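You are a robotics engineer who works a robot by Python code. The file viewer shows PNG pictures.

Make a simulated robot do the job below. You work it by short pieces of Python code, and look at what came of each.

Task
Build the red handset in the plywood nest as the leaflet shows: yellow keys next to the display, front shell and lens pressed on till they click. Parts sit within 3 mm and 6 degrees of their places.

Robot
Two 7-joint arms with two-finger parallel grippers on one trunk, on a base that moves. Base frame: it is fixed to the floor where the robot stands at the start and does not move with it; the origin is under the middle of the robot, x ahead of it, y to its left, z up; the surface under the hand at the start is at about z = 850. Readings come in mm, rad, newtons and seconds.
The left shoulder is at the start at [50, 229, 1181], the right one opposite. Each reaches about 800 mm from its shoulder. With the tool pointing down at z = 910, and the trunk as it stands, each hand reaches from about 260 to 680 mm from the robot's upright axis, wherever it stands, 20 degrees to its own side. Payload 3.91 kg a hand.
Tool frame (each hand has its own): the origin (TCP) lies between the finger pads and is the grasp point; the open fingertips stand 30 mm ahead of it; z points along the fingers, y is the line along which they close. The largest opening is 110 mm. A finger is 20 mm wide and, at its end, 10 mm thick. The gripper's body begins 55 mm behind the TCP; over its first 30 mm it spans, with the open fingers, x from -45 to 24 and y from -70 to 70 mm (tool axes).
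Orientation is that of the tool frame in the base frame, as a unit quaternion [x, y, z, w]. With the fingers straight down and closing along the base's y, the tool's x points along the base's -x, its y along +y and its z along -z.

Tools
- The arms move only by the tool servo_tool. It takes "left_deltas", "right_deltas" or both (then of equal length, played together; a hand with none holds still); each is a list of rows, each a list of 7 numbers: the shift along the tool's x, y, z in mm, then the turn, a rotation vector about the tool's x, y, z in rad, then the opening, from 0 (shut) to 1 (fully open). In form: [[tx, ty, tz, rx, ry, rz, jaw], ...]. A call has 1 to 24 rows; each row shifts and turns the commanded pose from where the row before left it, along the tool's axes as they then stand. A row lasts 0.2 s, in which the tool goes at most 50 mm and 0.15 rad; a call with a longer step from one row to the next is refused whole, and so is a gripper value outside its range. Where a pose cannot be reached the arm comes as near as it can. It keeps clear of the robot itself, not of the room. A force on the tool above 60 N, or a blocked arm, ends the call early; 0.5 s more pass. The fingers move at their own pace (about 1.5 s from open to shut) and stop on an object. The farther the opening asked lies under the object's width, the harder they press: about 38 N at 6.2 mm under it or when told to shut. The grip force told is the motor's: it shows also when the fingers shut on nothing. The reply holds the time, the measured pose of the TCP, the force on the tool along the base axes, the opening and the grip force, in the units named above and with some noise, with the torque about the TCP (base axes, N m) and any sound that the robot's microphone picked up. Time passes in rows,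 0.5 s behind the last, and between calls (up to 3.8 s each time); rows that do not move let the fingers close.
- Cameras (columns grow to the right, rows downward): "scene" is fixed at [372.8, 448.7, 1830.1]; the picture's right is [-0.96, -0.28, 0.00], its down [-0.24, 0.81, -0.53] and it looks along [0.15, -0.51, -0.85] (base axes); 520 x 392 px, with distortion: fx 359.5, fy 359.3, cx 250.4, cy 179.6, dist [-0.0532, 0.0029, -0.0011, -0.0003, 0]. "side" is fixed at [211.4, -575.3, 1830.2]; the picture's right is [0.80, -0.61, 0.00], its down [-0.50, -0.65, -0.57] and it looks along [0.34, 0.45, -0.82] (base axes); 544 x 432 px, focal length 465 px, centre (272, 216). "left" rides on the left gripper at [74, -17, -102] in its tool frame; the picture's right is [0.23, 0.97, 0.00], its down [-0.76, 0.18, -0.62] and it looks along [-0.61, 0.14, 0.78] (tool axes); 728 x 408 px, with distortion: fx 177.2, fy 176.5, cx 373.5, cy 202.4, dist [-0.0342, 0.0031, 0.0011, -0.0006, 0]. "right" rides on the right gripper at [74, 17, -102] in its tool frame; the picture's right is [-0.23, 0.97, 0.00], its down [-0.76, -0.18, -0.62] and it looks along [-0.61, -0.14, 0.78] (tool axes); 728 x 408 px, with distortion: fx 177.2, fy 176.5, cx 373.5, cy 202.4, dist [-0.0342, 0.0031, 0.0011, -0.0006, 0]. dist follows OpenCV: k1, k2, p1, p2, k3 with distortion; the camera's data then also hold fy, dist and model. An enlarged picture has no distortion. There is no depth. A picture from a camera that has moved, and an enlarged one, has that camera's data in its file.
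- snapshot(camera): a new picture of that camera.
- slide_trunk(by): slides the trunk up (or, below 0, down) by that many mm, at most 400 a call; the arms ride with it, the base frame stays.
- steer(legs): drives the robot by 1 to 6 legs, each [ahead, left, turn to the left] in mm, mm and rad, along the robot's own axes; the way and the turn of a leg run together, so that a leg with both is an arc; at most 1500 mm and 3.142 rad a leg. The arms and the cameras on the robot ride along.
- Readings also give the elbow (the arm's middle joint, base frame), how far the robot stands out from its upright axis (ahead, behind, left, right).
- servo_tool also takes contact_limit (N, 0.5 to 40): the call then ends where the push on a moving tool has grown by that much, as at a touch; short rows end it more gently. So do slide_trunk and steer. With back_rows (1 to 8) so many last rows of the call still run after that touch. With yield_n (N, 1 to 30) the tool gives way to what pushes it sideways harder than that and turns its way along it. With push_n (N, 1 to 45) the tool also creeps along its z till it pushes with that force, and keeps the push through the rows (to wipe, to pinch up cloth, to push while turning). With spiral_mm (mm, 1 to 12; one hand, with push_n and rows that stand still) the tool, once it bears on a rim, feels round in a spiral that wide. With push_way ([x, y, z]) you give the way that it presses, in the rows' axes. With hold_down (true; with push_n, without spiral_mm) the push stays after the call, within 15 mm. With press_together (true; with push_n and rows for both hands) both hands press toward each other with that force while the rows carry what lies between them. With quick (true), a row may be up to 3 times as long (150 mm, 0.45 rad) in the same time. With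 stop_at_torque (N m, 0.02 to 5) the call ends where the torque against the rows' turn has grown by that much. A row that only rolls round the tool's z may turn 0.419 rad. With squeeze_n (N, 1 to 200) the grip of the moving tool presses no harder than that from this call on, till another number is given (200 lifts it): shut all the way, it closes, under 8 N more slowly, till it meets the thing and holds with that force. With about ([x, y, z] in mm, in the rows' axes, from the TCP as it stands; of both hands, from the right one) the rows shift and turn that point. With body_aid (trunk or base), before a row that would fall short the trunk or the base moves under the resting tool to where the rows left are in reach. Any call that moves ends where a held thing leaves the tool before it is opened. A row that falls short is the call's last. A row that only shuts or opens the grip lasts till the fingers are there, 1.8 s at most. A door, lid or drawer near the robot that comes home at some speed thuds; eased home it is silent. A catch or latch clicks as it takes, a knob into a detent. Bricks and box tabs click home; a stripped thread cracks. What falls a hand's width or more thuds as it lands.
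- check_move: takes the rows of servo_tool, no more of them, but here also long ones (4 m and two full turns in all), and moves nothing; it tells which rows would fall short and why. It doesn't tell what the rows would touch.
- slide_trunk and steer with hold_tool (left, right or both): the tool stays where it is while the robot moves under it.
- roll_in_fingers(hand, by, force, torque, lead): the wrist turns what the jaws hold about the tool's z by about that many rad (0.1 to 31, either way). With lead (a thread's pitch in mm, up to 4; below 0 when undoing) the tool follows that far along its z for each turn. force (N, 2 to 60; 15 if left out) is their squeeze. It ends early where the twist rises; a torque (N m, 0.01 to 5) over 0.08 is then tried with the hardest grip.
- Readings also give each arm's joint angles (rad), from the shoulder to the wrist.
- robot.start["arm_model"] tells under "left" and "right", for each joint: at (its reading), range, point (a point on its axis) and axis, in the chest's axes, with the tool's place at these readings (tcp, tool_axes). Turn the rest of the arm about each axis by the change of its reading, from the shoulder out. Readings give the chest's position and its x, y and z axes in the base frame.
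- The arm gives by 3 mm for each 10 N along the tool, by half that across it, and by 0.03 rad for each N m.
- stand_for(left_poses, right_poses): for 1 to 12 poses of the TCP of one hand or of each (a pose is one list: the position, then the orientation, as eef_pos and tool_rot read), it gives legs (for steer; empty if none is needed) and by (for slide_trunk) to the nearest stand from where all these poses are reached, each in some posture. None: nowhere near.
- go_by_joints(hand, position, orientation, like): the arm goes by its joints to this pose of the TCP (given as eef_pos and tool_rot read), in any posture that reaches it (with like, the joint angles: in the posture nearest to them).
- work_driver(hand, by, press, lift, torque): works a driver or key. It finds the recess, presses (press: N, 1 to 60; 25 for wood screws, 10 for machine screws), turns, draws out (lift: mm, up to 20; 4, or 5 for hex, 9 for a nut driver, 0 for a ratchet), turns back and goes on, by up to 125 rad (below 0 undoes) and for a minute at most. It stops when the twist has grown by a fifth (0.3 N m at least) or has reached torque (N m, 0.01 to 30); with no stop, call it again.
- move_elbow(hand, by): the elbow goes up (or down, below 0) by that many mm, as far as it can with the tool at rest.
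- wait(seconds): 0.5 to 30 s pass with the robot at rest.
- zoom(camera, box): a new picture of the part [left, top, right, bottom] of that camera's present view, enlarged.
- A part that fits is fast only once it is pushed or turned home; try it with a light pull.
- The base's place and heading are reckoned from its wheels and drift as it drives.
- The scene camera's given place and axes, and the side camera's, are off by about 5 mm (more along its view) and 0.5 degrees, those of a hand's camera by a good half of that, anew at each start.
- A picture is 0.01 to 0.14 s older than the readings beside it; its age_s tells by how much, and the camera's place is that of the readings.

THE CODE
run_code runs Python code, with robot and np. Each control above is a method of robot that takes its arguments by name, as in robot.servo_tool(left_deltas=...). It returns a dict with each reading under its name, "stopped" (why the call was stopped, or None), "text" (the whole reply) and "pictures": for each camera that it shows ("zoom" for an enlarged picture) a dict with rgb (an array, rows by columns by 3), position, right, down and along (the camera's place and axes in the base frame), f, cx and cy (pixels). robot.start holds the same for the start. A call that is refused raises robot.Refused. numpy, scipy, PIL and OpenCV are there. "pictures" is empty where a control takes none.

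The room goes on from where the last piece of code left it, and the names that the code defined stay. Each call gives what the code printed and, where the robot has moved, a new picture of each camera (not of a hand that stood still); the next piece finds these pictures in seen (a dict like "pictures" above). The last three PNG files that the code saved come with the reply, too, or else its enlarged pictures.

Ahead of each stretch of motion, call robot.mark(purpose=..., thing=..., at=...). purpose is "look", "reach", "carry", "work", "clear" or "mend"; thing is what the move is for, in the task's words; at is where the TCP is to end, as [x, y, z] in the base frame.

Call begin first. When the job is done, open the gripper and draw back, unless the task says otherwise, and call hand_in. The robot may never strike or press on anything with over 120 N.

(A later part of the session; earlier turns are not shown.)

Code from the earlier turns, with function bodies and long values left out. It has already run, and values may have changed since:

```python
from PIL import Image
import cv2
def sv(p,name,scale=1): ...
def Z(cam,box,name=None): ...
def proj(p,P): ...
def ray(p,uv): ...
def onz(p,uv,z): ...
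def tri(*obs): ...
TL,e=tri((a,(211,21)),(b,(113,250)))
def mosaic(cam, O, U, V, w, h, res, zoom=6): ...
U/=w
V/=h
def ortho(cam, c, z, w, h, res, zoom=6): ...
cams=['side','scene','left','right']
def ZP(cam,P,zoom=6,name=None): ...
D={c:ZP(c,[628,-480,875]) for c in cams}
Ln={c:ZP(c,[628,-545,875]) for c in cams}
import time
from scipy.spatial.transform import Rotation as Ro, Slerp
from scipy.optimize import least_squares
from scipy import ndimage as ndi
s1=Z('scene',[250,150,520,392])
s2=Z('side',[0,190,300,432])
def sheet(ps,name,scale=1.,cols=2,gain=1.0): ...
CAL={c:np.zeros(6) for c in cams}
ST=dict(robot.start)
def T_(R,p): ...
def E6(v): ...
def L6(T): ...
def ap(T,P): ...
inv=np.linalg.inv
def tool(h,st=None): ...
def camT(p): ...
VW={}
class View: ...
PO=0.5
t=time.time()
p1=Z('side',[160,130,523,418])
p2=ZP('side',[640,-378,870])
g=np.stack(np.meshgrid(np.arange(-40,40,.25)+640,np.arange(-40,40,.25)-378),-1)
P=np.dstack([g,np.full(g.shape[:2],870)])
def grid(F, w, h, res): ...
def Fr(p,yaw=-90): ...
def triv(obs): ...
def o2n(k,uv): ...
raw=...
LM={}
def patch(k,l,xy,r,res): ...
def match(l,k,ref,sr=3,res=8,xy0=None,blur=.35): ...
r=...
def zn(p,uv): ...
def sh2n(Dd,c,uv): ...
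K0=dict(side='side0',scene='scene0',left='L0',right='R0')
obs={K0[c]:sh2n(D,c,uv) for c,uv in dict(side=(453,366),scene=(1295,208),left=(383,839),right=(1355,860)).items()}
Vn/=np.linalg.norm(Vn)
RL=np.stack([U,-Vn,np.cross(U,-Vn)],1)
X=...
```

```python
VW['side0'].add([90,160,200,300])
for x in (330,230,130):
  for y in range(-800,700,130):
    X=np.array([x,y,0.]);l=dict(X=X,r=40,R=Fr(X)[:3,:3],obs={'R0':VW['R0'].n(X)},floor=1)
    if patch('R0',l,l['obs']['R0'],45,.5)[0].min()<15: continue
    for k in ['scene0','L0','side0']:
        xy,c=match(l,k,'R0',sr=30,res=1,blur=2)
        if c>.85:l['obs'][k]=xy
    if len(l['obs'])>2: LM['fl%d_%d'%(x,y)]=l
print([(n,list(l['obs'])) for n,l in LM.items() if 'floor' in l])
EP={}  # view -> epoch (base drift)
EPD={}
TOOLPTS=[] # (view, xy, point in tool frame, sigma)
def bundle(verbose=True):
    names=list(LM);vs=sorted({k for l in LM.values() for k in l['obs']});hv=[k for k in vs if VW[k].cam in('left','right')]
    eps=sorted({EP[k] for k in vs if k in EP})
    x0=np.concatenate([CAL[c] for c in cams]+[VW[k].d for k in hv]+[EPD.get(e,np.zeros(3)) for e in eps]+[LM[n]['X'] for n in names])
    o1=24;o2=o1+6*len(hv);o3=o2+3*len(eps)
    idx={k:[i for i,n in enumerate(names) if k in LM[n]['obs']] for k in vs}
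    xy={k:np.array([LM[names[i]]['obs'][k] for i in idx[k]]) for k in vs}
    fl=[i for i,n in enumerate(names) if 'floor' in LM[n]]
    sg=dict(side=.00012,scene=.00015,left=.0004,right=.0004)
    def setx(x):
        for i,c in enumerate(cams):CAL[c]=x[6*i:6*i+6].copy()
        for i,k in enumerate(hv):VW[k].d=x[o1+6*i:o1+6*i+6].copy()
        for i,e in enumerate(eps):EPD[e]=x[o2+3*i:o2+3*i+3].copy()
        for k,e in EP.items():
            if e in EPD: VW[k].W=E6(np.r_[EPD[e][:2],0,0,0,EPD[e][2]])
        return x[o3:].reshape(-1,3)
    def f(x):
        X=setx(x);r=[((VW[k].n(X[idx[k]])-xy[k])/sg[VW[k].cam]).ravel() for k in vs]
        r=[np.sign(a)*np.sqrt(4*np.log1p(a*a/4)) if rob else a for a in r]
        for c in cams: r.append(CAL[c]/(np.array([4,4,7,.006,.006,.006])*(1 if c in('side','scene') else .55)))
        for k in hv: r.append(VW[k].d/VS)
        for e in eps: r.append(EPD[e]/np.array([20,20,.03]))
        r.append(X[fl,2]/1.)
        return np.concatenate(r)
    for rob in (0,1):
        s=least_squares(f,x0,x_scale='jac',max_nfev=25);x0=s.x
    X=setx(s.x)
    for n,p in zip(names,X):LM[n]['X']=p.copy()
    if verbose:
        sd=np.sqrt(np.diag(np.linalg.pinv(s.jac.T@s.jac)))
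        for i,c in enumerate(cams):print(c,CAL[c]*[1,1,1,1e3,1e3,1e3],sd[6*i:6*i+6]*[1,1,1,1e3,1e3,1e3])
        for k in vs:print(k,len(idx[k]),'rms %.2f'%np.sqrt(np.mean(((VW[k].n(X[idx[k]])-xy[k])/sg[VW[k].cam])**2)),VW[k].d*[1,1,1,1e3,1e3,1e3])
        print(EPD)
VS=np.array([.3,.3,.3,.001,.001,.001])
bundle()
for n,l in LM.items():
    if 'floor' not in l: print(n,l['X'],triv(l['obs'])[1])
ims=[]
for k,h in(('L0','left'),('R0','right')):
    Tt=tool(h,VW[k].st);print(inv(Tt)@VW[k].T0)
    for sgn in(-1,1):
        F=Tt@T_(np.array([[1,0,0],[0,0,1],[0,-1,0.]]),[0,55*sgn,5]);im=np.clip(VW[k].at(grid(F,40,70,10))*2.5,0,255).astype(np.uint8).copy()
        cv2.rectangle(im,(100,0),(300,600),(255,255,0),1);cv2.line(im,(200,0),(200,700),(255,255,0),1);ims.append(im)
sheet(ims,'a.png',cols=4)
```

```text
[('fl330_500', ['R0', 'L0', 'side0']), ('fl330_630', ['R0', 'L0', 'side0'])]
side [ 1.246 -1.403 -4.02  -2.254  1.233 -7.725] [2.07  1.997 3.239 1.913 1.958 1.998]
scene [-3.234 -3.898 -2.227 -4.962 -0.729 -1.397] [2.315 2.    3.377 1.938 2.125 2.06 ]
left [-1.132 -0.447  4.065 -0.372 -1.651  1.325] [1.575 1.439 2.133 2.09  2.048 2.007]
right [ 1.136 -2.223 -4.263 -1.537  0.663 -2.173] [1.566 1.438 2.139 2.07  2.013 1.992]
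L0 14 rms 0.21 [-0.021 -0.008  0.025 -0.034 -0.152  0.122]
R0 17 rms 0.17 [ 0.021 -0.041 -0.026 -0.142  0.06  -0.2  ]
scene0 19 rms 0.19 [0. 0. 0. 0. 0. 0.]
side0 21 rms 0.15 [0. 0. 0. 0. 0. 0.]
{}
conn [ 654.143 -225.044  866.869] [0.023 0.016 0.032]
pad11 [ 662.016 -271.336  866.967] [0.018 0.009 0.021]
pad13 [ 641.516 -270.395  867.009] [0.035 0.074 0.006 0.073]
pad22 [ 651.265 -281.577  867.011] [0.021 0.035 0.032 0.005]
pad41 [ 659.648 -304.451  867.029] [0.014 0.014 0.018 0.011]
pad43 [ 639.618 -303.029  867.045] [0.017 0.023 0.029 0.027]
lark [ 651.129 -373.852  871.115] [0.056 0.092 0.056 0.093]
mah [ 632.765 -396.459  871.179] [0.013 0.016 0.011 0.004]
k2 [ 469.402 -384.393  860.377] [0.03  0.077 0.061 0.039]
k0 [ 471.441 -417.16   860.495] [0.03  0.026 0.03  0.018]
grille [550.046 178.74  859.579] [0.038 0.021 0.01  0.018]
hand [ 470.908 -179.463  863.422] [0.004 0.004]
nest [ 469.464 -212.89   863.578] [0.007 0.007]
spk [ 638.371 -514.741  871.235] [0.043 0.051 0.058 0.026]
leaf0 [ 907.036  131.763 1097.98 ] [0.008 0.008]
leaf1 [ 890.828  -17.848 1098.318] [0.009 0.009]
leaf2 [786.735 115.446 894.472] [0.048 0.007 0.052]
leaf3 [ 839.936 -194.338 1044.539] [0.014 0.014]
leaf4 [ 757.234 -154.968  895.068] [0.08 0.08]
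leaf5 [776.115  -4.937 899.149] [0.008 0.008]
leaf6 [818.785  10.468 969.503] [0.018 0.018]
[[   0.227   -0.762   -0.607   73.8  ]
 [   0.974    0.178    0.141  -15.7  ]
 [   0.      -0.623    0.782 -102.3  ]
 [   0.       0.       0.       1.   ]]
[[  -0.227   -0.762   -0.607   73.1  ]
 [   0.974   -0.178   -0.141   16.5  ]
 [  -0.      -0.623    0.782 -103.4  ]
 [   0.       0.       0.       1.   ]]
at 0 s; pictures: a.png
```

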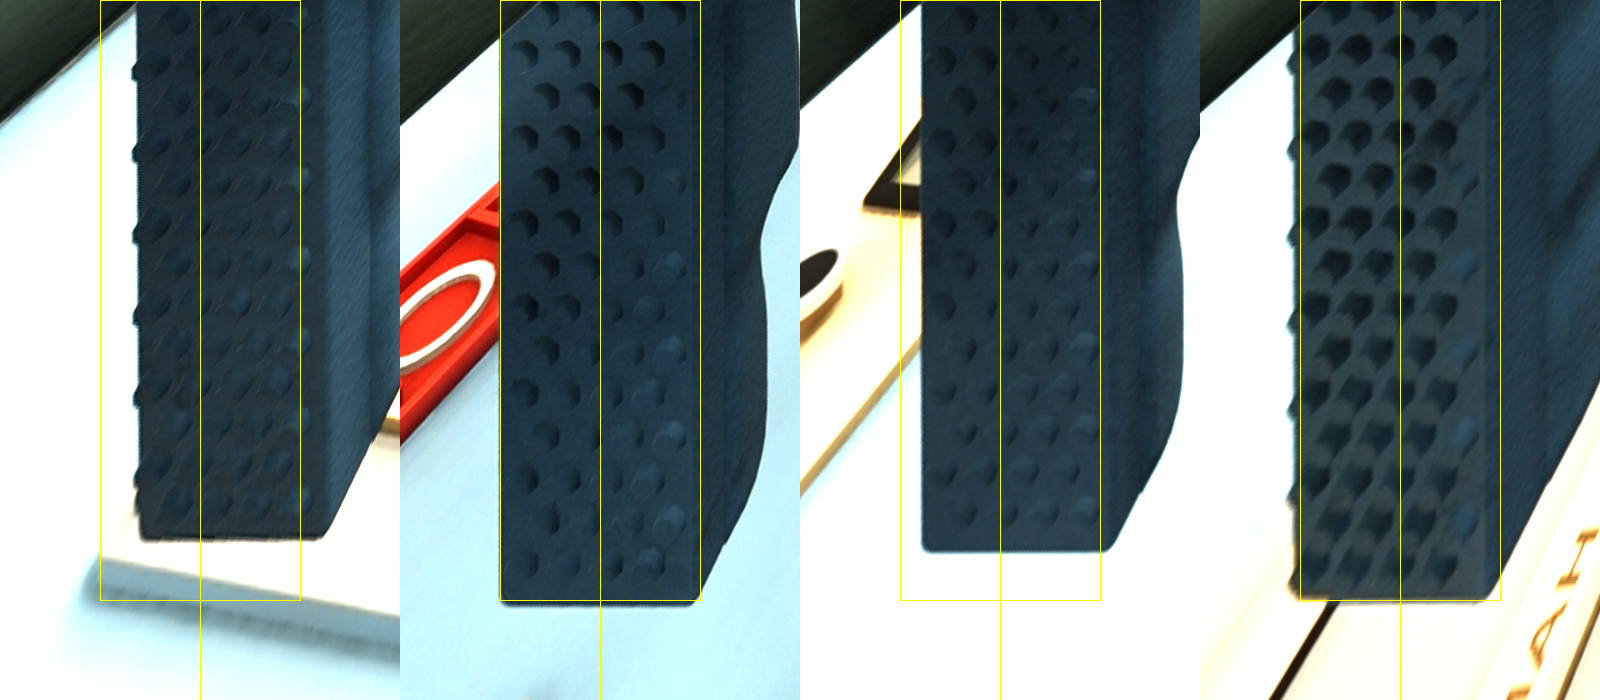

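```python
import inspect
for k,h,sgn,(xl,xr,yb) in [('L0','left',-1,(139,326,540)),('L0','left',1,(101,299,605)),('R0','right',-1,(122,311,552)),('R0','right',1,(95,293,600))]:
    Tt=tool(h,VW[k].st)
    for u,xx in((xl,-10),(xr,10)):
        TOOLPTS.append((h,VW[k].n(ap(Tt,[(u-200)/10,55*sgn,5+(yb-350)/10])),np.array([xx,55.3*sgn,30.])))
MNT={h:T_((inv(tool(h,VW[k].st))@VW[k].T0)[:3,:3],[74,y,-102]) for k,h,y in(('L0','left',-17.2),('R0','right',17.2))}
def fingres(FP):
    r=[]
    for h,xy,P in TOOLPTS:
        q=ap(inv(MNT[h]@E6(CAL[h])),P+np.sign(P)*[FP[0],FP[1],0]);r+=list((q[:2]/q[2]-xy)/.0012)
    return np.r_[r,FP/.4]
FP=np.zeros(2)
def bundle(verbose=True,show=None):
    global FP
    names=[n for n in LM if len(LM[n]['obs'])>1];vs=sorted({k for n in names for k in LM[n]['obs']});hv=[k for k in vs if VW[k].cam in('left','right')]
    eps=sorted({EP[k] for k in vs if k in EP})
    x0=np.concatenate([CAL[c] for c in cams]+[FP]+[VW[k].d for k in hv]+[EPD.get(e,np.zeros(3)) for e in eps]+[LM[n]['X'] for n in names])
    o1=26;o2=o1+6*len(hv);o3=o2+3*len(eps)
    idx={k:[i for i,n in enumerate(names) if k in LM[n]['obs']] for k in vs}
    xy={k:np.array([LM[names[i]]['obs'][k] for i in idx[k]]) for k in vs}
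    fl=[i for i,n in enumerate(names) if 'floor' in LM[n]]
    sg=dict(side=.00006,scene=.00008,left=.0003,right=.0003)
    def setx(x):
        for i,c in enumerate(cams):CAL[c]=x[6*i:6*i+6].copy()
        for i,k in enumerate(hv):VW[k].d=x[o1+6*i:o1+6*i+6].copy()
        for i,e in enumerate(eps):EPD[e]=x[o2+3*i:o2+3*i+3].copy()
        for k,e in EP.items():
            if e in EPD: VW[k].W=E6(np.r_[EPD[e][:2],0,0,0,EPD[e][2]])
        return x[o3:].reshape(-1,3)
    def f(x):
        X=setx(x);r=[((VW[k].n(X[idx[k]])-xy[k])/sg[VW[k].cam]).ravel() for k in vs]
        r=[np.sign(a)*np.sqrt(4*np.log1p(a*a/4)) if rob else a for a in r]
        for c in cams: r.append(CAL[c]/(np.array([4,4,7,.006,.006,.006])*(1 if c in('side','scene') else .55)))
        for k in hv: r.append(VW[k].d/VS)
        for e in eps: r.append(EPD[e]/np.array([20,20,.03]))
        r.append(X[fl,2]/1.);r.append(fingres(x[24:26]))
        return np.concatenate(r)
    for rob in (0,1):
        s=least_squares(f,x0,x_scale='jac',max_nfev=12);x0=s.x
    X=setx(s.x);FP=s.x[24:26]
    for n,p in zip(names,X):LM[n]['X']=p.copy()
    if verbose:
        sd=np.sqrt(np.diag(np.linalg.pinv(s.jac.T@s.jac)))
        for i,c in enumerate(cams):print(c,(CAL[c]*[1,1,1,1e3,1e3,1e3]).round(2),(sd[6*i:6*i+6]*[1,1,1,1e3,1e3,1e3]).round(2))
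        for k in (show or vs):print(k,len(idx[k]),'rms %.2f'%np.sqrt(np.mean(((VW[k].n(X[idx[k]])-xy[k])/sg[VW[k].cam])**2)),(VW[k].d*[1,1,1,1e3,1e3,1e3]).round(2))
        print(EPD,FP,'fing rms %.2f'%np.sqrt(np.mean(fingres(FP)**2)))
bundle()
for n,l in LM.items():
    if not n.startswith('leaf'): print(n,l['X'])
AM=robot.start['arm_model']
def fk(h,q):
    m=AM[h];T=np.eye(4)
    for i in range(7):
        a=np.array(m['axis'][i]);p=np.array(m['point'][i]);R=Ro.from_rotvec(a/np.linalg.norm(a)*(q[i]-m['at'][i])).as_matrix();T=T@T_(R,p-R@p)
        if i==2: el=ap(T,m['point'][3])
    return T@T_(np.array(m['tool_axes']).T,m['tcp']),el
RD=np.diag([-1.,1,-1])
def TP(p,psi,tilt=0): return T_(Ro.from_euler('z',psi,degrees=True).as_matrix()@RD@Ro.from_euler('y',tilt,degrees=True).as_matrix(),p)
def ik(h,T,q0,chest):
    rg=np.array(AM[h]['range'])
    def f(q):
        F,_=fk(h,q);return np.r_[F[:3,3]+chest-T[:3,3],300*Ro.from_matrix(F[:3,:3].T@T[:3,:3]).as_rotvec(),2*(q-q0)]
    s=least_squares(f,np.clip(q0,rg[:,0]+.051,rg[:,1]-.051),bounds=(rg[:,0]+.05,rg[:,1]-.05));return s.x,np.linalg.norm(s.fun[:6])
seqs={'left':[('back',[640,305,885],100,0),('nest',[507,-197,890],267.5,0),('front',[520,135,885],235,0)],
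'right':[('bat',[640,-380,897],-99,0),('nest',[507,-215,895],-92,0),('spk',[638,-515,897],-92,0),('pcb',[650,-262,892],-92,0),('disp',[635,-487,890],-100,-35),('key',[470,-400,882],-86,0),('lens',[635,-540,890],-80,25)]}
print(TP([0,0,0],-90,-35)[:3,2])
for bx,by in[(70,-70),(100,-80),(90,-110)]:
  print(bx,by)
  for h,sq in seqs.items():
    ch=np.array([bx,by,1181]);q=np.array(AM[h]['at']);cur=np.r_[np.array(AM[h]['tcp'])+ch,0,0]
    for n,p,psi,tl in sq:
        tg=np.r_[p,psi,tl]
        for s_ in np.linspace(0,1,6)[1:]:
            v=cur+(tg-cur)*s_;q,e=ik(h,TP(v[:3],v[3],v[4]),q,ch)
        cur=tg;print(' ',h,n,q.round(2),round(e,1))
```

```text
side [ 2.21 -0.82 -6.58 -0.41  0.7  -7.17] [1.48 1.29 1.23 1.4  1.5  1.24]
scene [-5.2  -4.27 -6.72 -6.83 -0.83 -1.09] [1.66 1.24 1.28 1.3  1.7  1.28]
left [ 1.    0.38  4.77 -0.27 -0.65  2.99] [0.25 0.31 0.89 1.85 1.43 1.07]
right [ 1.5  -1.75 -3.7  -1.83  1.78 -0.21] [0.27 0.33 0.94 1.89 1.43 1.08]
L0 14 rms 0.39 [-0.26  0.26  0.05 -0.38 -0.44 -0.44]
R0 17 rms 0.29 [ 0.13 -0.37 -0.12  0.35  0.5  -0.8 ]
scene0 19 rms 0.29 [0. 0. 0. 0. 0. 0.]
side0 21 rms 0.19 [0. 0. 0. 0. 0. 0.]
{} [-0.217  0.381] fing rms 0.54
conn [ 656.281 -223.767  865.179]
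pad11 [ 664.184 -270.277  865.19 ]
pad13 [ 643.597 -269.325  865.193]
pad22 [ 653.39  -280.558  865.189]
pad41 [ 661.805 -303.537  865.181]
pad43 [ 641.69  -302.105  865.188]
lark [ 653.241 -373.256  869.194]
mah [ 634.768 -395.97   869.199]
k2 [ 470.673 -383.806  858.34 ]
k0 [ 472.715 -416.73   858.428]
grille [551.782 181.852 858.62 ]
hand [ 472.299 -177.947  861.608]
nest [ 470.835 -211.542  861.718]
spk [ 640.334 -514.787  869.094]
fl330_500 [326.915 505.404  -0.436]
fl330_630 [326.565 635.039   0.186]
[ 0.    -0.574 -0.819]
70 -70
  left back [ 1.41  0.77 -1.64  1.03 -1.58  1.35 -1.13] 0.0
  left nest [ 1.31 -0.17 -1.57  1.14 -1.82  1.51  2.84] 0.0
  left front [ 1.34  0.81 -1.6   1.78 -1.77  1.41  1.95] 0.0
  right bat [-1.1   2.52  0.5   1.43 -0.97  0.86 -1.03] 48.9
  right nest [-1.1   2.52  0.73  1.97 -1.39  0.87 -0.41] 49.8
  right spk [-1.1   2.52  0.21  1.18 -0.6   0.85 -1.62] 38.1
  right pcb [-1.1   2.52  0.68  1.62 -1.16  0.85 -0.84] 98.7
  right disp [-1.1   2.52  0.43  1.45 -1.5   1.13 -0.76] 77.2
  right key [-0.98  2.24  0.39  1.93 -1.42  0.81 -0.89] 0.0
  right lens [-1.1   2.49  0.    1.07  0.05  1.05 -2.33] 77.5
100 -80
  left back [ 1.41  0.89 -1.66  1.21 -1.59  1.34 -1.08] 0.0
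  left nest [ 1.27 -0.11 -1.55  1.32 -1.87  1.55  2.95] 0.0
  left front [ 1.3   0.9  -1.58  1.91 -1.81  1.42  1.99] 0.0
  right bat [-1.1   2.52  0.5   1.49 -1.01  0.85 -0.96] 30.8
  right nest [-1.1   2.52  0.74  2.06 -1.45  0.87 -0.3 ] 46.2
  right spk [-1.1   2.52  0.2   1.23 -0.61  0.84 -1.6 ] 15.7
  right pcb [-1.1   2.52  0.68  1.68 -1.2   0.85 -0.76] 85.2
  right disp [-1.1   2.52  0.44  1.51 -1.52  1.15 -0.69] 60.2
  right key [-0.94  2.21  0.35  2.05 -1.52  0.81 -0.77] 0.0
  right lens [-1.1   2.47  0.    1.11  0.03  1.05 -2.34] 55.1
90 -110
  left back [ 1.4   0.88 -1.65  1.08 -1.57  1.34 -1.19] 0.0
  left nest [ 1.29 -0.01 -1.55  1.39 -1.86  1.54  2.93] 0.0
  left front [ 1.3   0.95 -1.58  1.87 -1.79  1.4   1.89] 0.0
  right bat [-1.1   2.52  0.56  1.53 -1.07  0.86 -0.87] 46.5
  right nest [-1.1   2.52  0.78  2.06 -1.44  0.87 -0.29] 69.4
  right spk [-1.1   2.52  0.28  1.27 -0.72  0.84 -1.48] 21.7
  right pcb [-1.1   2.52  0.72  1.71 -1.23  0.85 -0.72] 106.0
  right disp [-1.1   2.52  0.5   1.55 -1.53  1.19 -0.65] 74.1
  right key [-1.03  2.27  0.47  2.04 -1.53  0.84 -0.68] 0.0
  right lens [-1.1   2.52  0.02  1.14  0.05  1.02 -2.29] 54.0
at 0 s; pictures: none, as the robot has not moved
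```

```python
def pose7(T): return list(map(float,np.r_[T[:3,3],Ro.from_matrix(T[:3,:3]).as_quat()]))
print(robot.stand_for(left_poses=[pose7(TP(p,a_,t_)) for n,p,a_,t_ in seqs['left']],right_poses=[pose7(TP(p,a_,t_)) for n,p,a_,t_ in seqs['right']])['text'])
for bx,by in[(80,-80),(95,-90)]:
    ch=np.array([bx,by,1181]);q=np.array([1.4,.8,-1.6,1.3,-1.6,1.35,-1.2])
    for n,p,psi,tl in seqs['right']:
        q,e=ik('right',TP(p,psi,tl),q,ch);print(' ',n,q.round(2),round(e,1))
q1,e=ik('right',TP([640,-380,1000],-99),np.array([1.6,.8,-1.6,1.3,-1.6,1.35,-1.2]),ch);q0=np.array(AM['right']['at']);print(q1,e)
for s_ in np.linspace(0,1,9):
    F,el=fk('right',q0+(q1-q0)*s_);print((F[:3,3]+ch).round(),F[:3,2].round(2),(el+ch).round())
def show(views,F,w,h,res,name='a.png',cols=2,gain=1.5,lines=(),tick=10,gam=1):
    ims=[]
    for k in views:
        im=VW[k].at(grid(F,w,h,res));im=np.clip(255*(im/255)**gam*gain,0,255).astype(np.uint8).copy()
        if tick:
            for x in np.arange(-(w//2//tick)*tick,w/2,tick):
                u=int((x+w/2)*res);cv2.line(im,(u,0),(u,8),(255,255,0),1);cv2.putText(im,'%d'%x,(u-10,20),0,.35,(255,255,0))
            for y in np.arange(-(h//2//tick)*tick,h/2,tick):
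                v=int((h/2-y)*res);cv2.line(im,(0,v),(8,v),(255,255,0),1);cv2.putText(im,'%d'%y,(10,v+4),0,.35,(255,255,0))
        o=ap(inv(F),VW[k].T()[:3,3])
        for L in (lines(k) if callable(lines) else lines):
            Q=ap(inv(F),L);Q=o+(Q-o)*(o[2]/(o[2]-Q[:,2:]));px=np.c_[(Q[:,0]+w/2)*res-.5,(h/2-Q[:,1])*res-.5]
            cv2.polylines(im,[(px*16).astype(np.int32)],False,(0,255,255),1,cv2.LINE_AA,4)
        cv2.putText(im,k,(30,im.shape[0]-6),0,.5,(255,255,255));ims.append(im)
    if name: sheet(ims,name,cols=cols)
    return ims
show(['side0','scene0','L0','R0'],Fr([641,308,858],-79.5),160,80,6,'a.png',gain=1.8)
show(['side0','scene0','L0','R0'],Fr([505,-195,861.6],-92.5),160,80,6,'b.png')
```

```text
legs: [[225.0, -75.0, 0.0]]
by: 0.0
  bat [ 1.41  0.73 -1.62  1.22 -1.63  1.39 -0.92] 0.0
  nest [ 1.38  0.66 -1.65  1.85 -1.77  1.43 -0.33] 0.0
  spk [ 1.38  0.86 -1.55  0.99 -1.6   1.39 -1.41] 0.1
  pcb [ 1.39  0.48 -1.58  1.17 -1.68  1.42 -0.85] 0.0
  disp [ 1.46  0.64 -1.85  1.07 -1.97  1.6  -0.89] 0.0
  key [ 1.43  1.21 -1.77  1.98 -1.75  1.29 -0.84] 0.0
  lens [ 1.33  0.6  -1.37  0.15 -1.31  1.64 -2.22] 4.1
  bat [ 1.41  0.76 -1.62  1.31 -1.64  1.39 -0.86] 0.0
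  nest [ 1.38  0.65 -1.65  1.89 -1.78  1.43 -0.27] 0.0
  spk [ 1.38  0.92 -1.56  1.12 -1.61  1.39 -1.34] 0.0
  pcb [ 1.39  0.5  -1.59  1.25 -1.69  1.42 -0.78] 0.0
  disp [ 1.46  0.67 -1.85  1.17 -1.98  1.62 -0.82] 0.0
  key [ 1.43  1.22 -1.78  2.04 -1.78  1.29 -0.79] 0.0
  lens [ 1.29  0.79 -1.4   0.55 -1.25  1.58 -2.04] 0.2
[ 1.632  0.791 -1.639  1.364 -1.524  1.555 -0.843] 0.008547874301872906
[ 483. -373. 1117.] [ 0.  0. -1.] [ 245. -546. 1367.]
[ 487. -463. 1128.] [ 0.1   0.06 -0.99] [ 189. -584. 1337.]
[ 479. -527. 1108.] [ 0.15  0.15 -0.98] [ 155. -611. 1286.]
[ 480. -554. 1065.] [ 0.17  0.26 -0.95] [ 148. -626. 1227.]
[ 497. -543. 1016.] [ 0.14  0.36 -0.92] [ 171. -628. 1174.]
[ 529. -504.  980.] [ 0.08  0.41 -0.91] [ 216. -618. 1138.]
[ 566. -453.  963.] [ 0.    0.37 -0.93] [ 274. -597. 1129.]
[ 603. -407.  970.] [-0.04  0.24 -0.97] [ 332. -565. 1148.]
[ 640. -380. 1000.] [-0.  0. -1.] [ 377. -525. 1194.]
at 0 s; pictures: scene, side, a.png, b.png
```

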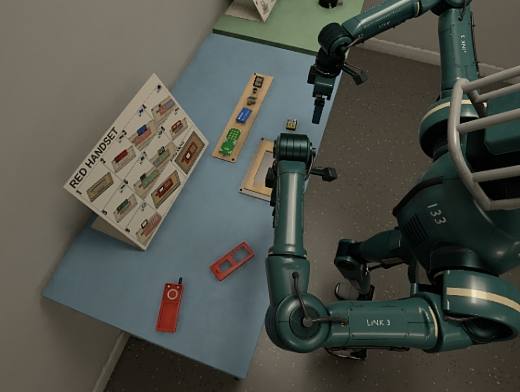

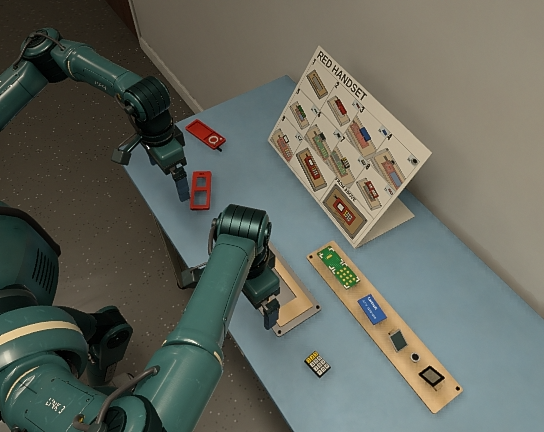

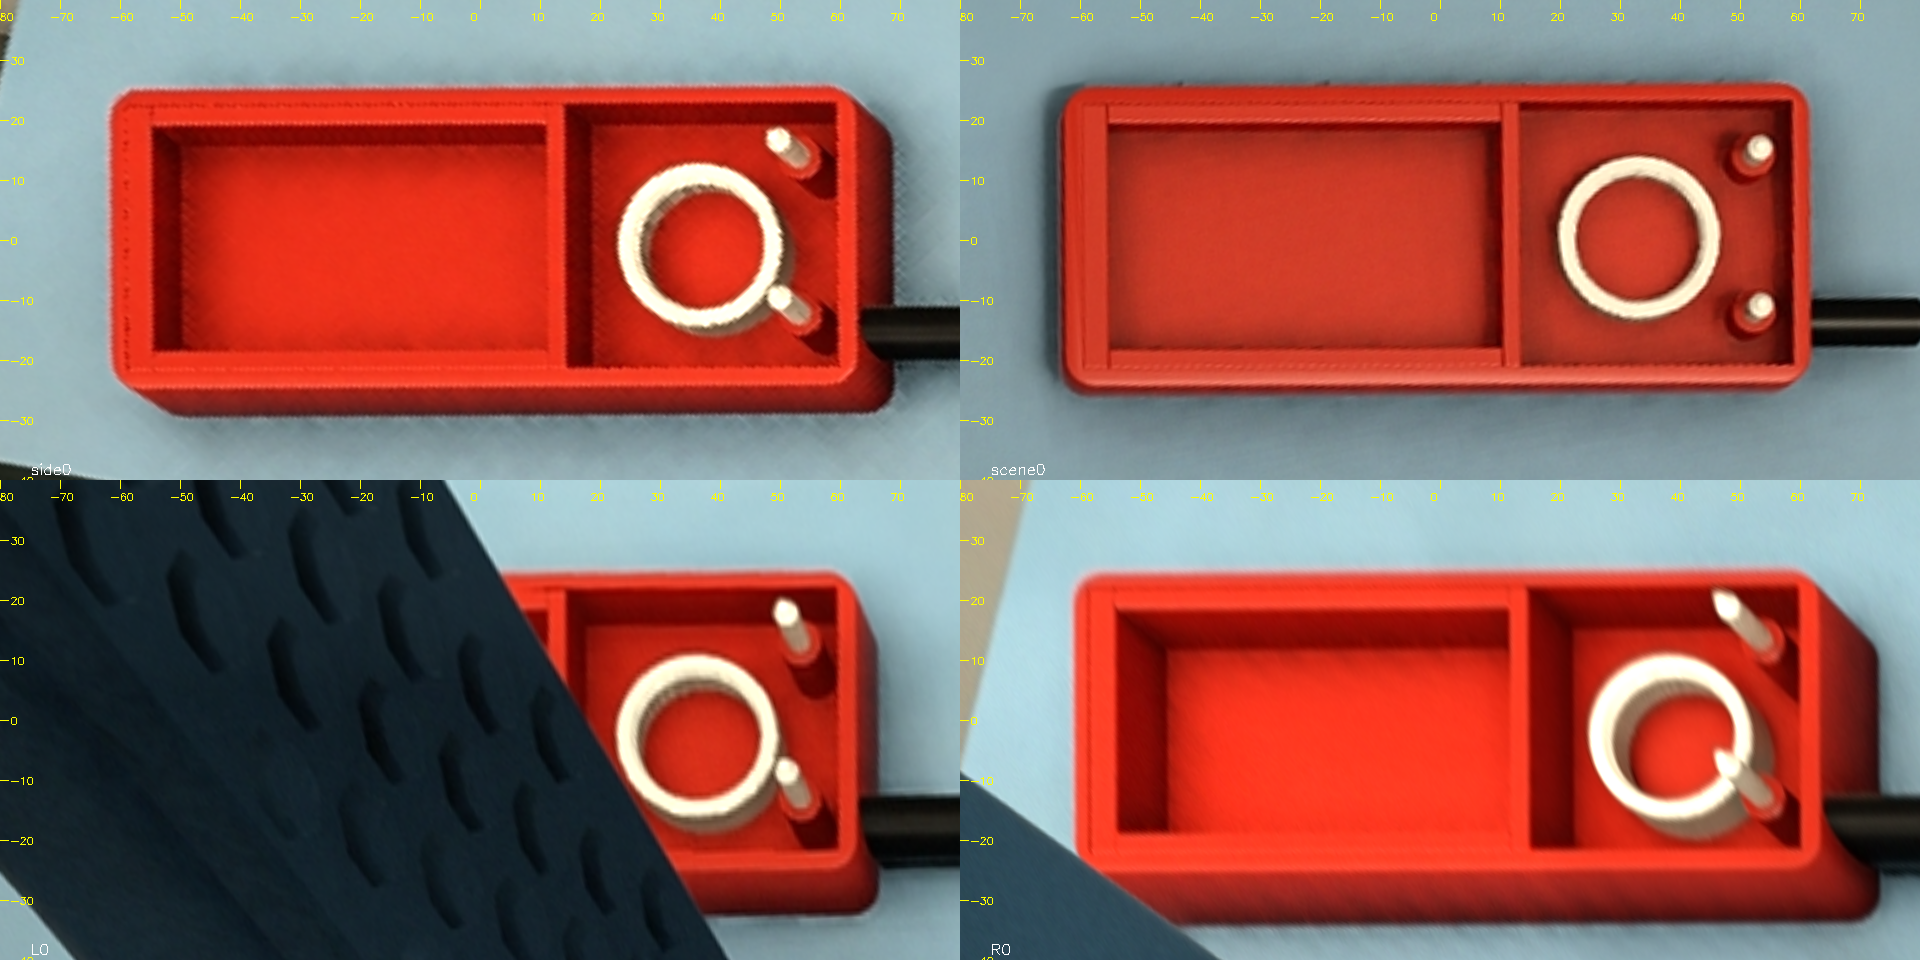

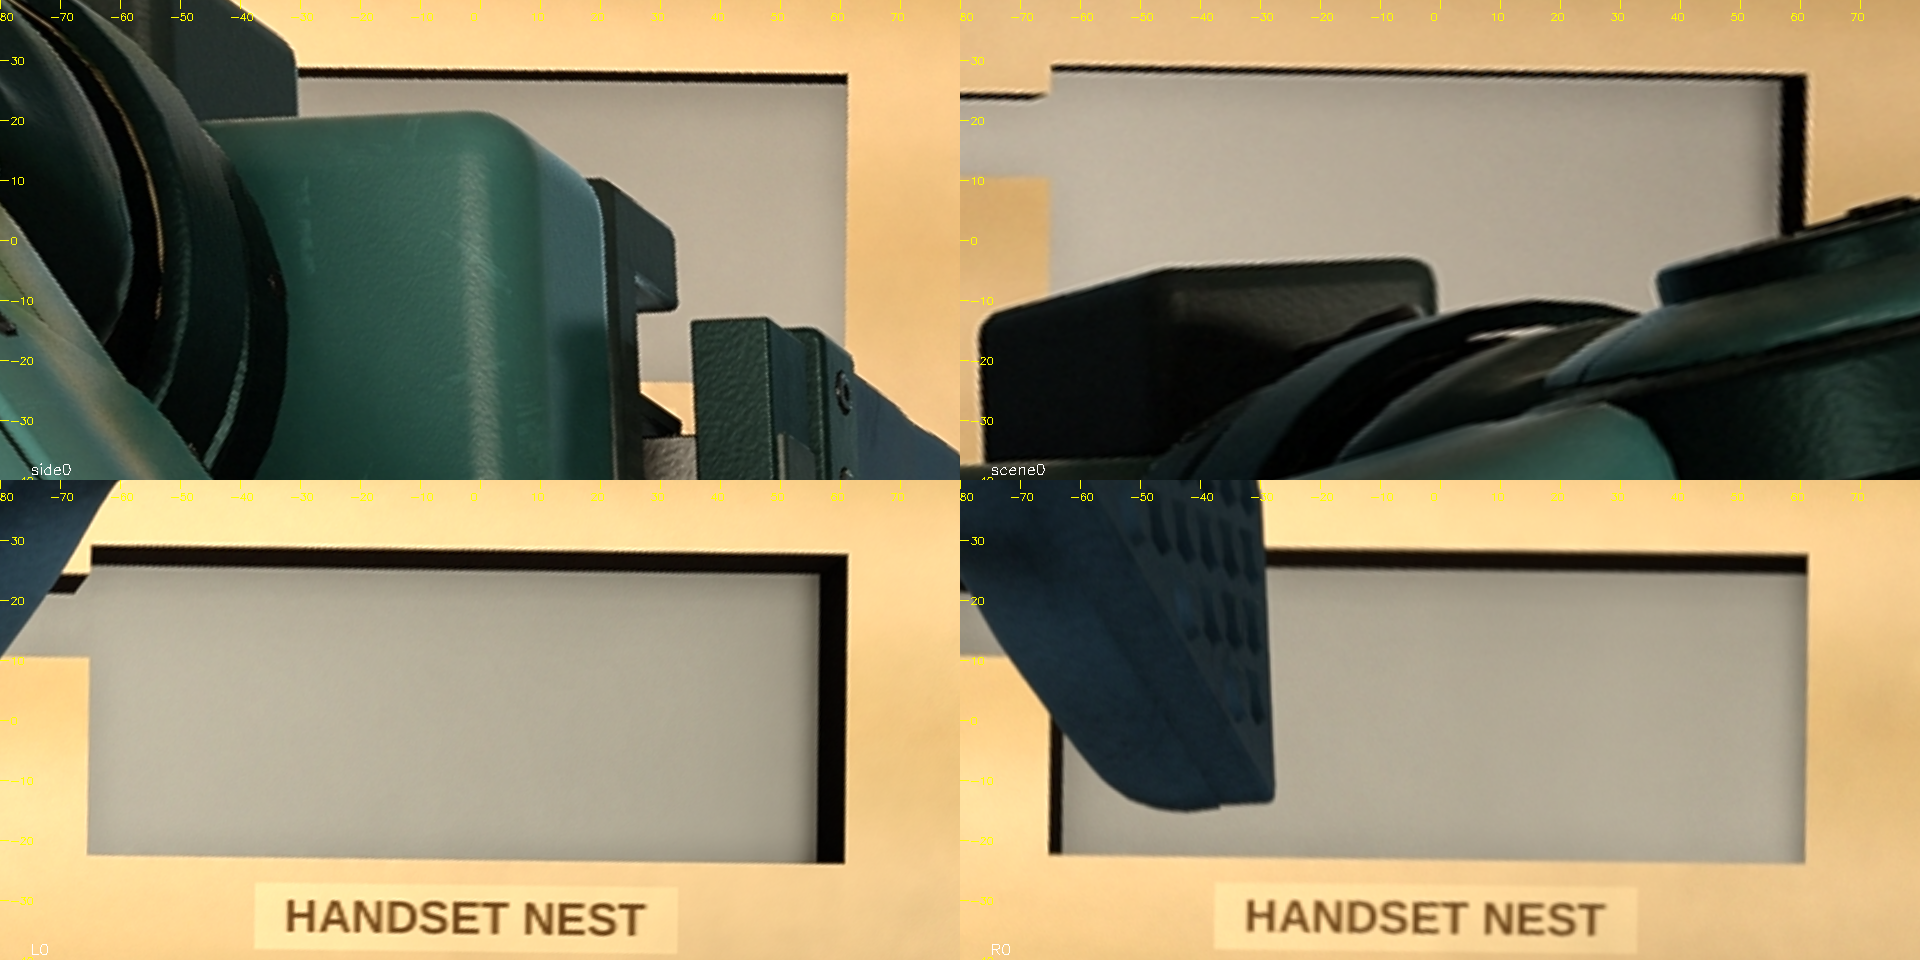

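```python
V0=['side0','scene0','L0','R0']
show(V0,Fr([654.3,-261,865.2],-93.3),130,56,7,'a.png')
show(V0,Fr([523,141,858.6],-125),140,66,6,'b.png',gain=1.8)
i1=show(V0,Fr([643,-383,869.2],-99),76,50,6,None);i2=show(V0,Fr([471.7,-400.3,858.4],-86.4),57,44,8,None,gain=1.6,gam=.7)
sheet(i1+i2,'c.png',cols=4)
# display and lens corners
dc=[dict(side=(246,207),scene=(1294,295),right=(1503,817),left=(556,848)),dict(side=(333,146),scene=(1229,282),right=(1521,878),left=(618,932)),dict(side=(400,272),scene=(1253,261),right=(1445,841)),dict(side=(317,333),scene=(1314,274),right=(1416,788),left=(499,790))]
DC=[]
for o in dc:
    X,e=triv({K0[c]:sh2n(D,c,uv) for c,uv in o.items()});DC.append(X);print(X,e)
lc=[dict(side=(324,306),scene=(1294,271),left=(525,814)),dict(side=(385,262),scene=(1255,263),left=(569,875)),dict(side=(470,330),scene=(1275,205),left=(396,873)),dict(side=(408,376),scene=(1314,213),left=(343,810))]
LC=[]
for o in lc:
    X,e=triv({K0[c]:sh2n(Ln,c,uv) for c,uv in o.items()});LC.append(X);print(X,e)
def rectF(C):
    C=np.array(C);ex=(C[2]+C[3]-C[0]-C[1])/2;ey=(C[1]+C[2]-C[0]-C[3])/2;print('size',np.linalg.norm(ex),np.linalg.norm(ey))
    ex/=np.linalg.norm(ex);ey/=np.linalg.norm(ey);u,_,v=np.linalg.svd(np.stack([ex,ey,np.cross(ex,ey)],1));return T_(u@v,C.mean(0))
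def desc(F): return F[:3,3].round(2),Ro.from_matrix(F[:3,:3]).as_euler('ZYX',degrees=True).round(2)
Fd=rectF(DC);Fl=rectF(LC);print(desc(Fd),desc(Fl))
```

```text
[ 623.696 -449.779  878.103] [1.058 0.783 2.016 0.543]
[ 655.914 -452.721  876.737] [0.27  1.007 0.51  0.424]
[ 653.939 -487.238  854.798] [1.009 1.087 1.631]
[ 622.55  -485.447  857.015] [0.622 0.889 1.321 0.161]
[ 630.488 -547.819  857.536] [0.493 0.984 1.078]
[ 651.65  -549.314  857.625] [0.747 0.326 0.679]
[ 648.983 -575.175  873.18 ] [0.864 0.269 0.653]
[ 627.88  -573.678  873.19 ] [0.484 1.114 1.063]
size 41.191254599640644 31.94125044776935
size 30.318082136255924 21.185458971777305
(array([ 639.02, -468.8 ,  866.66]), array([-94.38,  31.42,  -2.81])) (array([ 639.75, -561.5 ,  865.38]), array([-94.97, -30.99,   0.56]))
at 0 s; pictures: a.png, b.png, c.png
```

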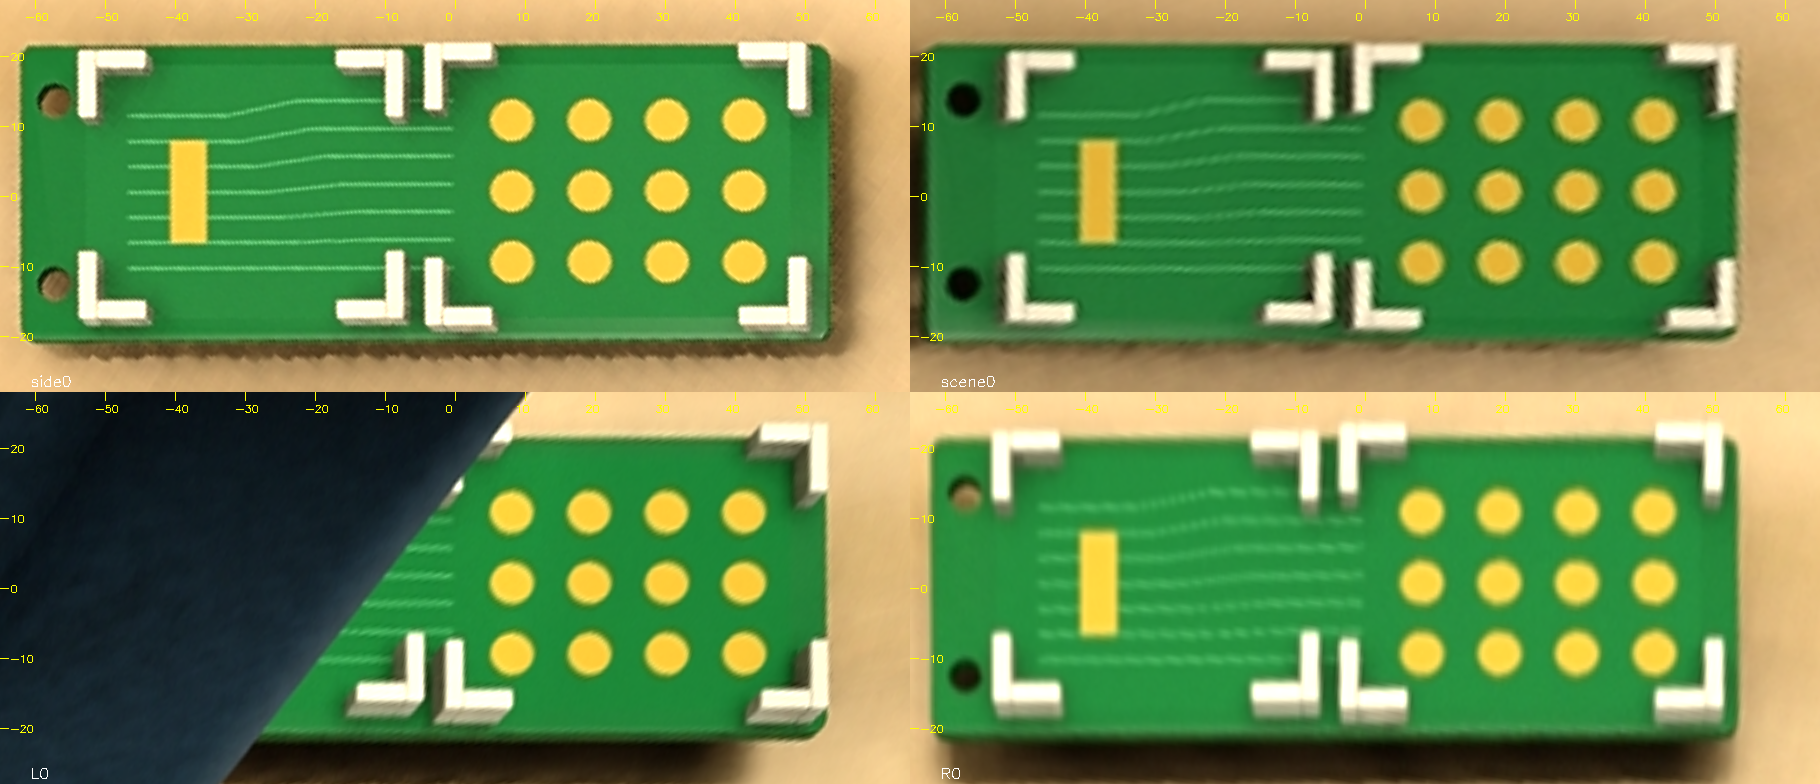

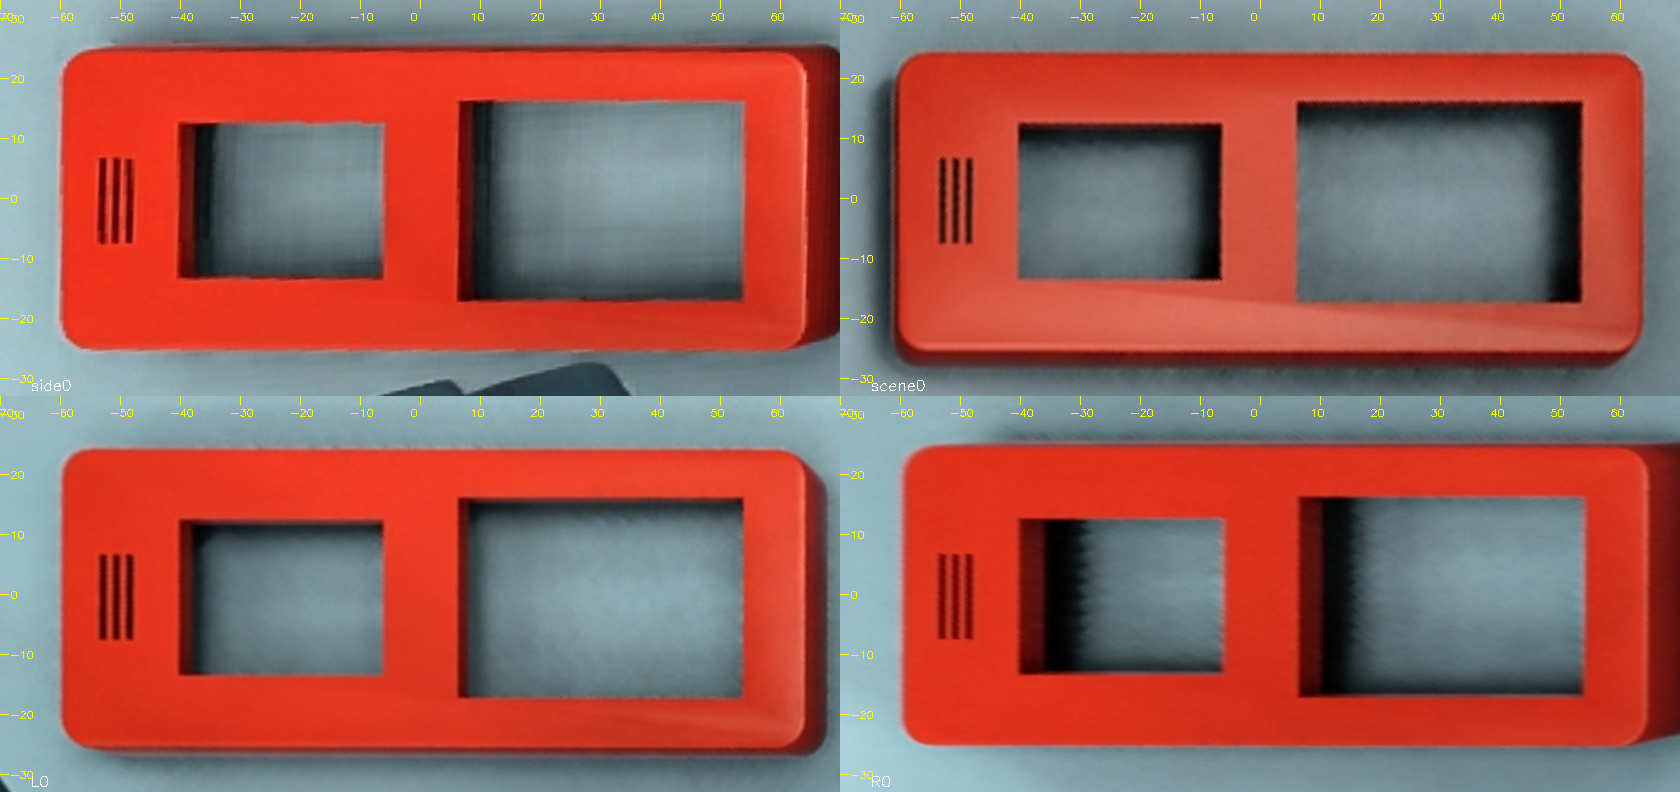

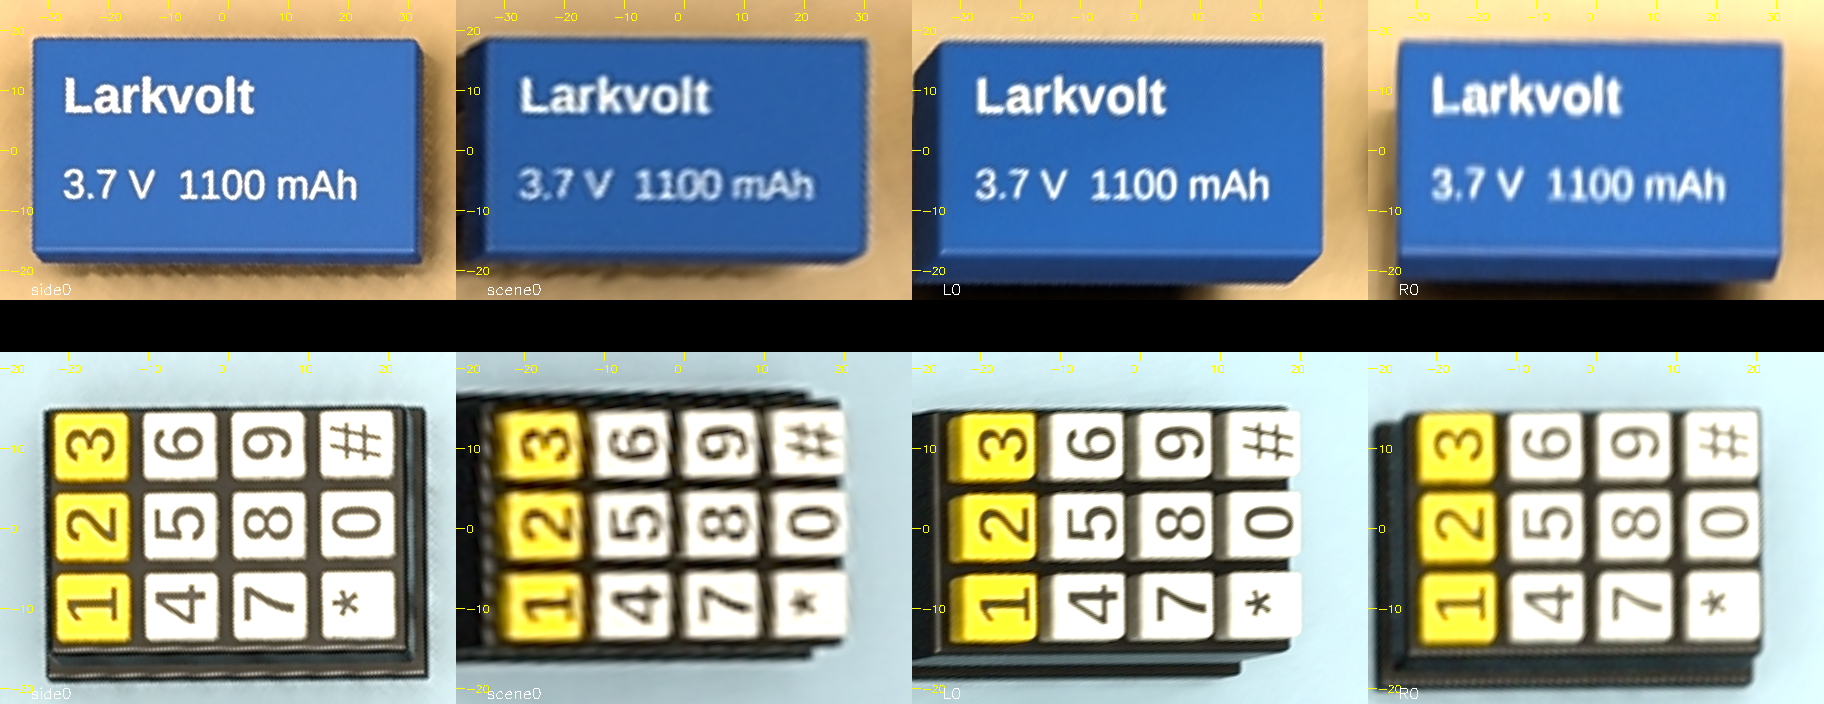

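```python
def upd(r,h=None):
    for k,v in r.items():
        if k!='pictures': ST[k]=v
    return r
robot.mark(purpose='reach',thing='back shell',at=[501,-35,1103])
r=upd(robot.steer(legs=[[86,-74,0]]));print(r['text'])
for h in('left','right'):
    for i in range(2):
        p=robot.snapshot(camera=h)['pictures'][h];print(desc(camT(p)@inv(MNT[h])))
    if h in r['pictures']: print(desc(camT(r['pictures'][h])@inv(MNT[h])))
    print(desc(tool(h)))
```

```text
time_s: 1.6
left_eef_pos: [501.3, -36.4, 1102.8]
left_tool_rot: [0.001, 1.0, 0.0, -0.001]
left_ft_force: [-0.6, -0.3, 0.5]
left_torque: [-0.01, 0.03, 0.01]
left_grip_width: 110.0
left_finger_force: 0.0
left_joint angles: [1.773, 0.386, -1.459, 1.735, -1.353, 1.723, -1.765]
left_elbow: [423.9, 252.7, 1243.8]
right_eef_pos: [474.7, -358.8, 1117.9]
right_tool_rot: [0.001, 1.0, 0.0, 0.0]
right_ft_force: [-0.2, -0.1, 0.1]
right_torque: [-0.01, -0.01, 0.01]
right_grip_width: 110.1
right_finger_force: 0.1
right_joint angles: [-0.412, 2.286, 0.536, 1.993, -0.967, 1.33, -2.456]
right_elbow: [233.4, -530.0, 1368.2]
trunk travel left (down, up): [-401.0, 102.0]
robot x, y, heading: [86.0, -77.0, -0.003]
stands out: [460.0, 295.0, 384.0, 532.0]
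chest position: [86.8, -74.2, 1181.9]
chest axes: [[1.0, -0.0029, -0.0004], [0.0029, 1.0, 0.0003], [0.0004, -0.0003, 1.0]]
(array([ 502.02,  -34.56, 1102.09]), array([179.85,  -0.01, 179.98]))
(array([ 502.02,  -34.56, 1102.09]), array([179.85,  -0.01, 179.98]))
(array([ 501.3,  -36.4, 1102.8]), array([ 179.89,   -0.11, -180.  ]))
(array([ 474.92, -357.03, 1119.01]), array([ 179.94,    0.08, -179.97]))
(array([ 474.92, -357.03, 1119.01]), array([ 179.94,    0.08, -179.97]))
(array([ 474.7, -358.8, 1117.9]), array([ 179.89,    0.  , -180.  ]))
at 2 s; pictures: scene, right, left, side
```

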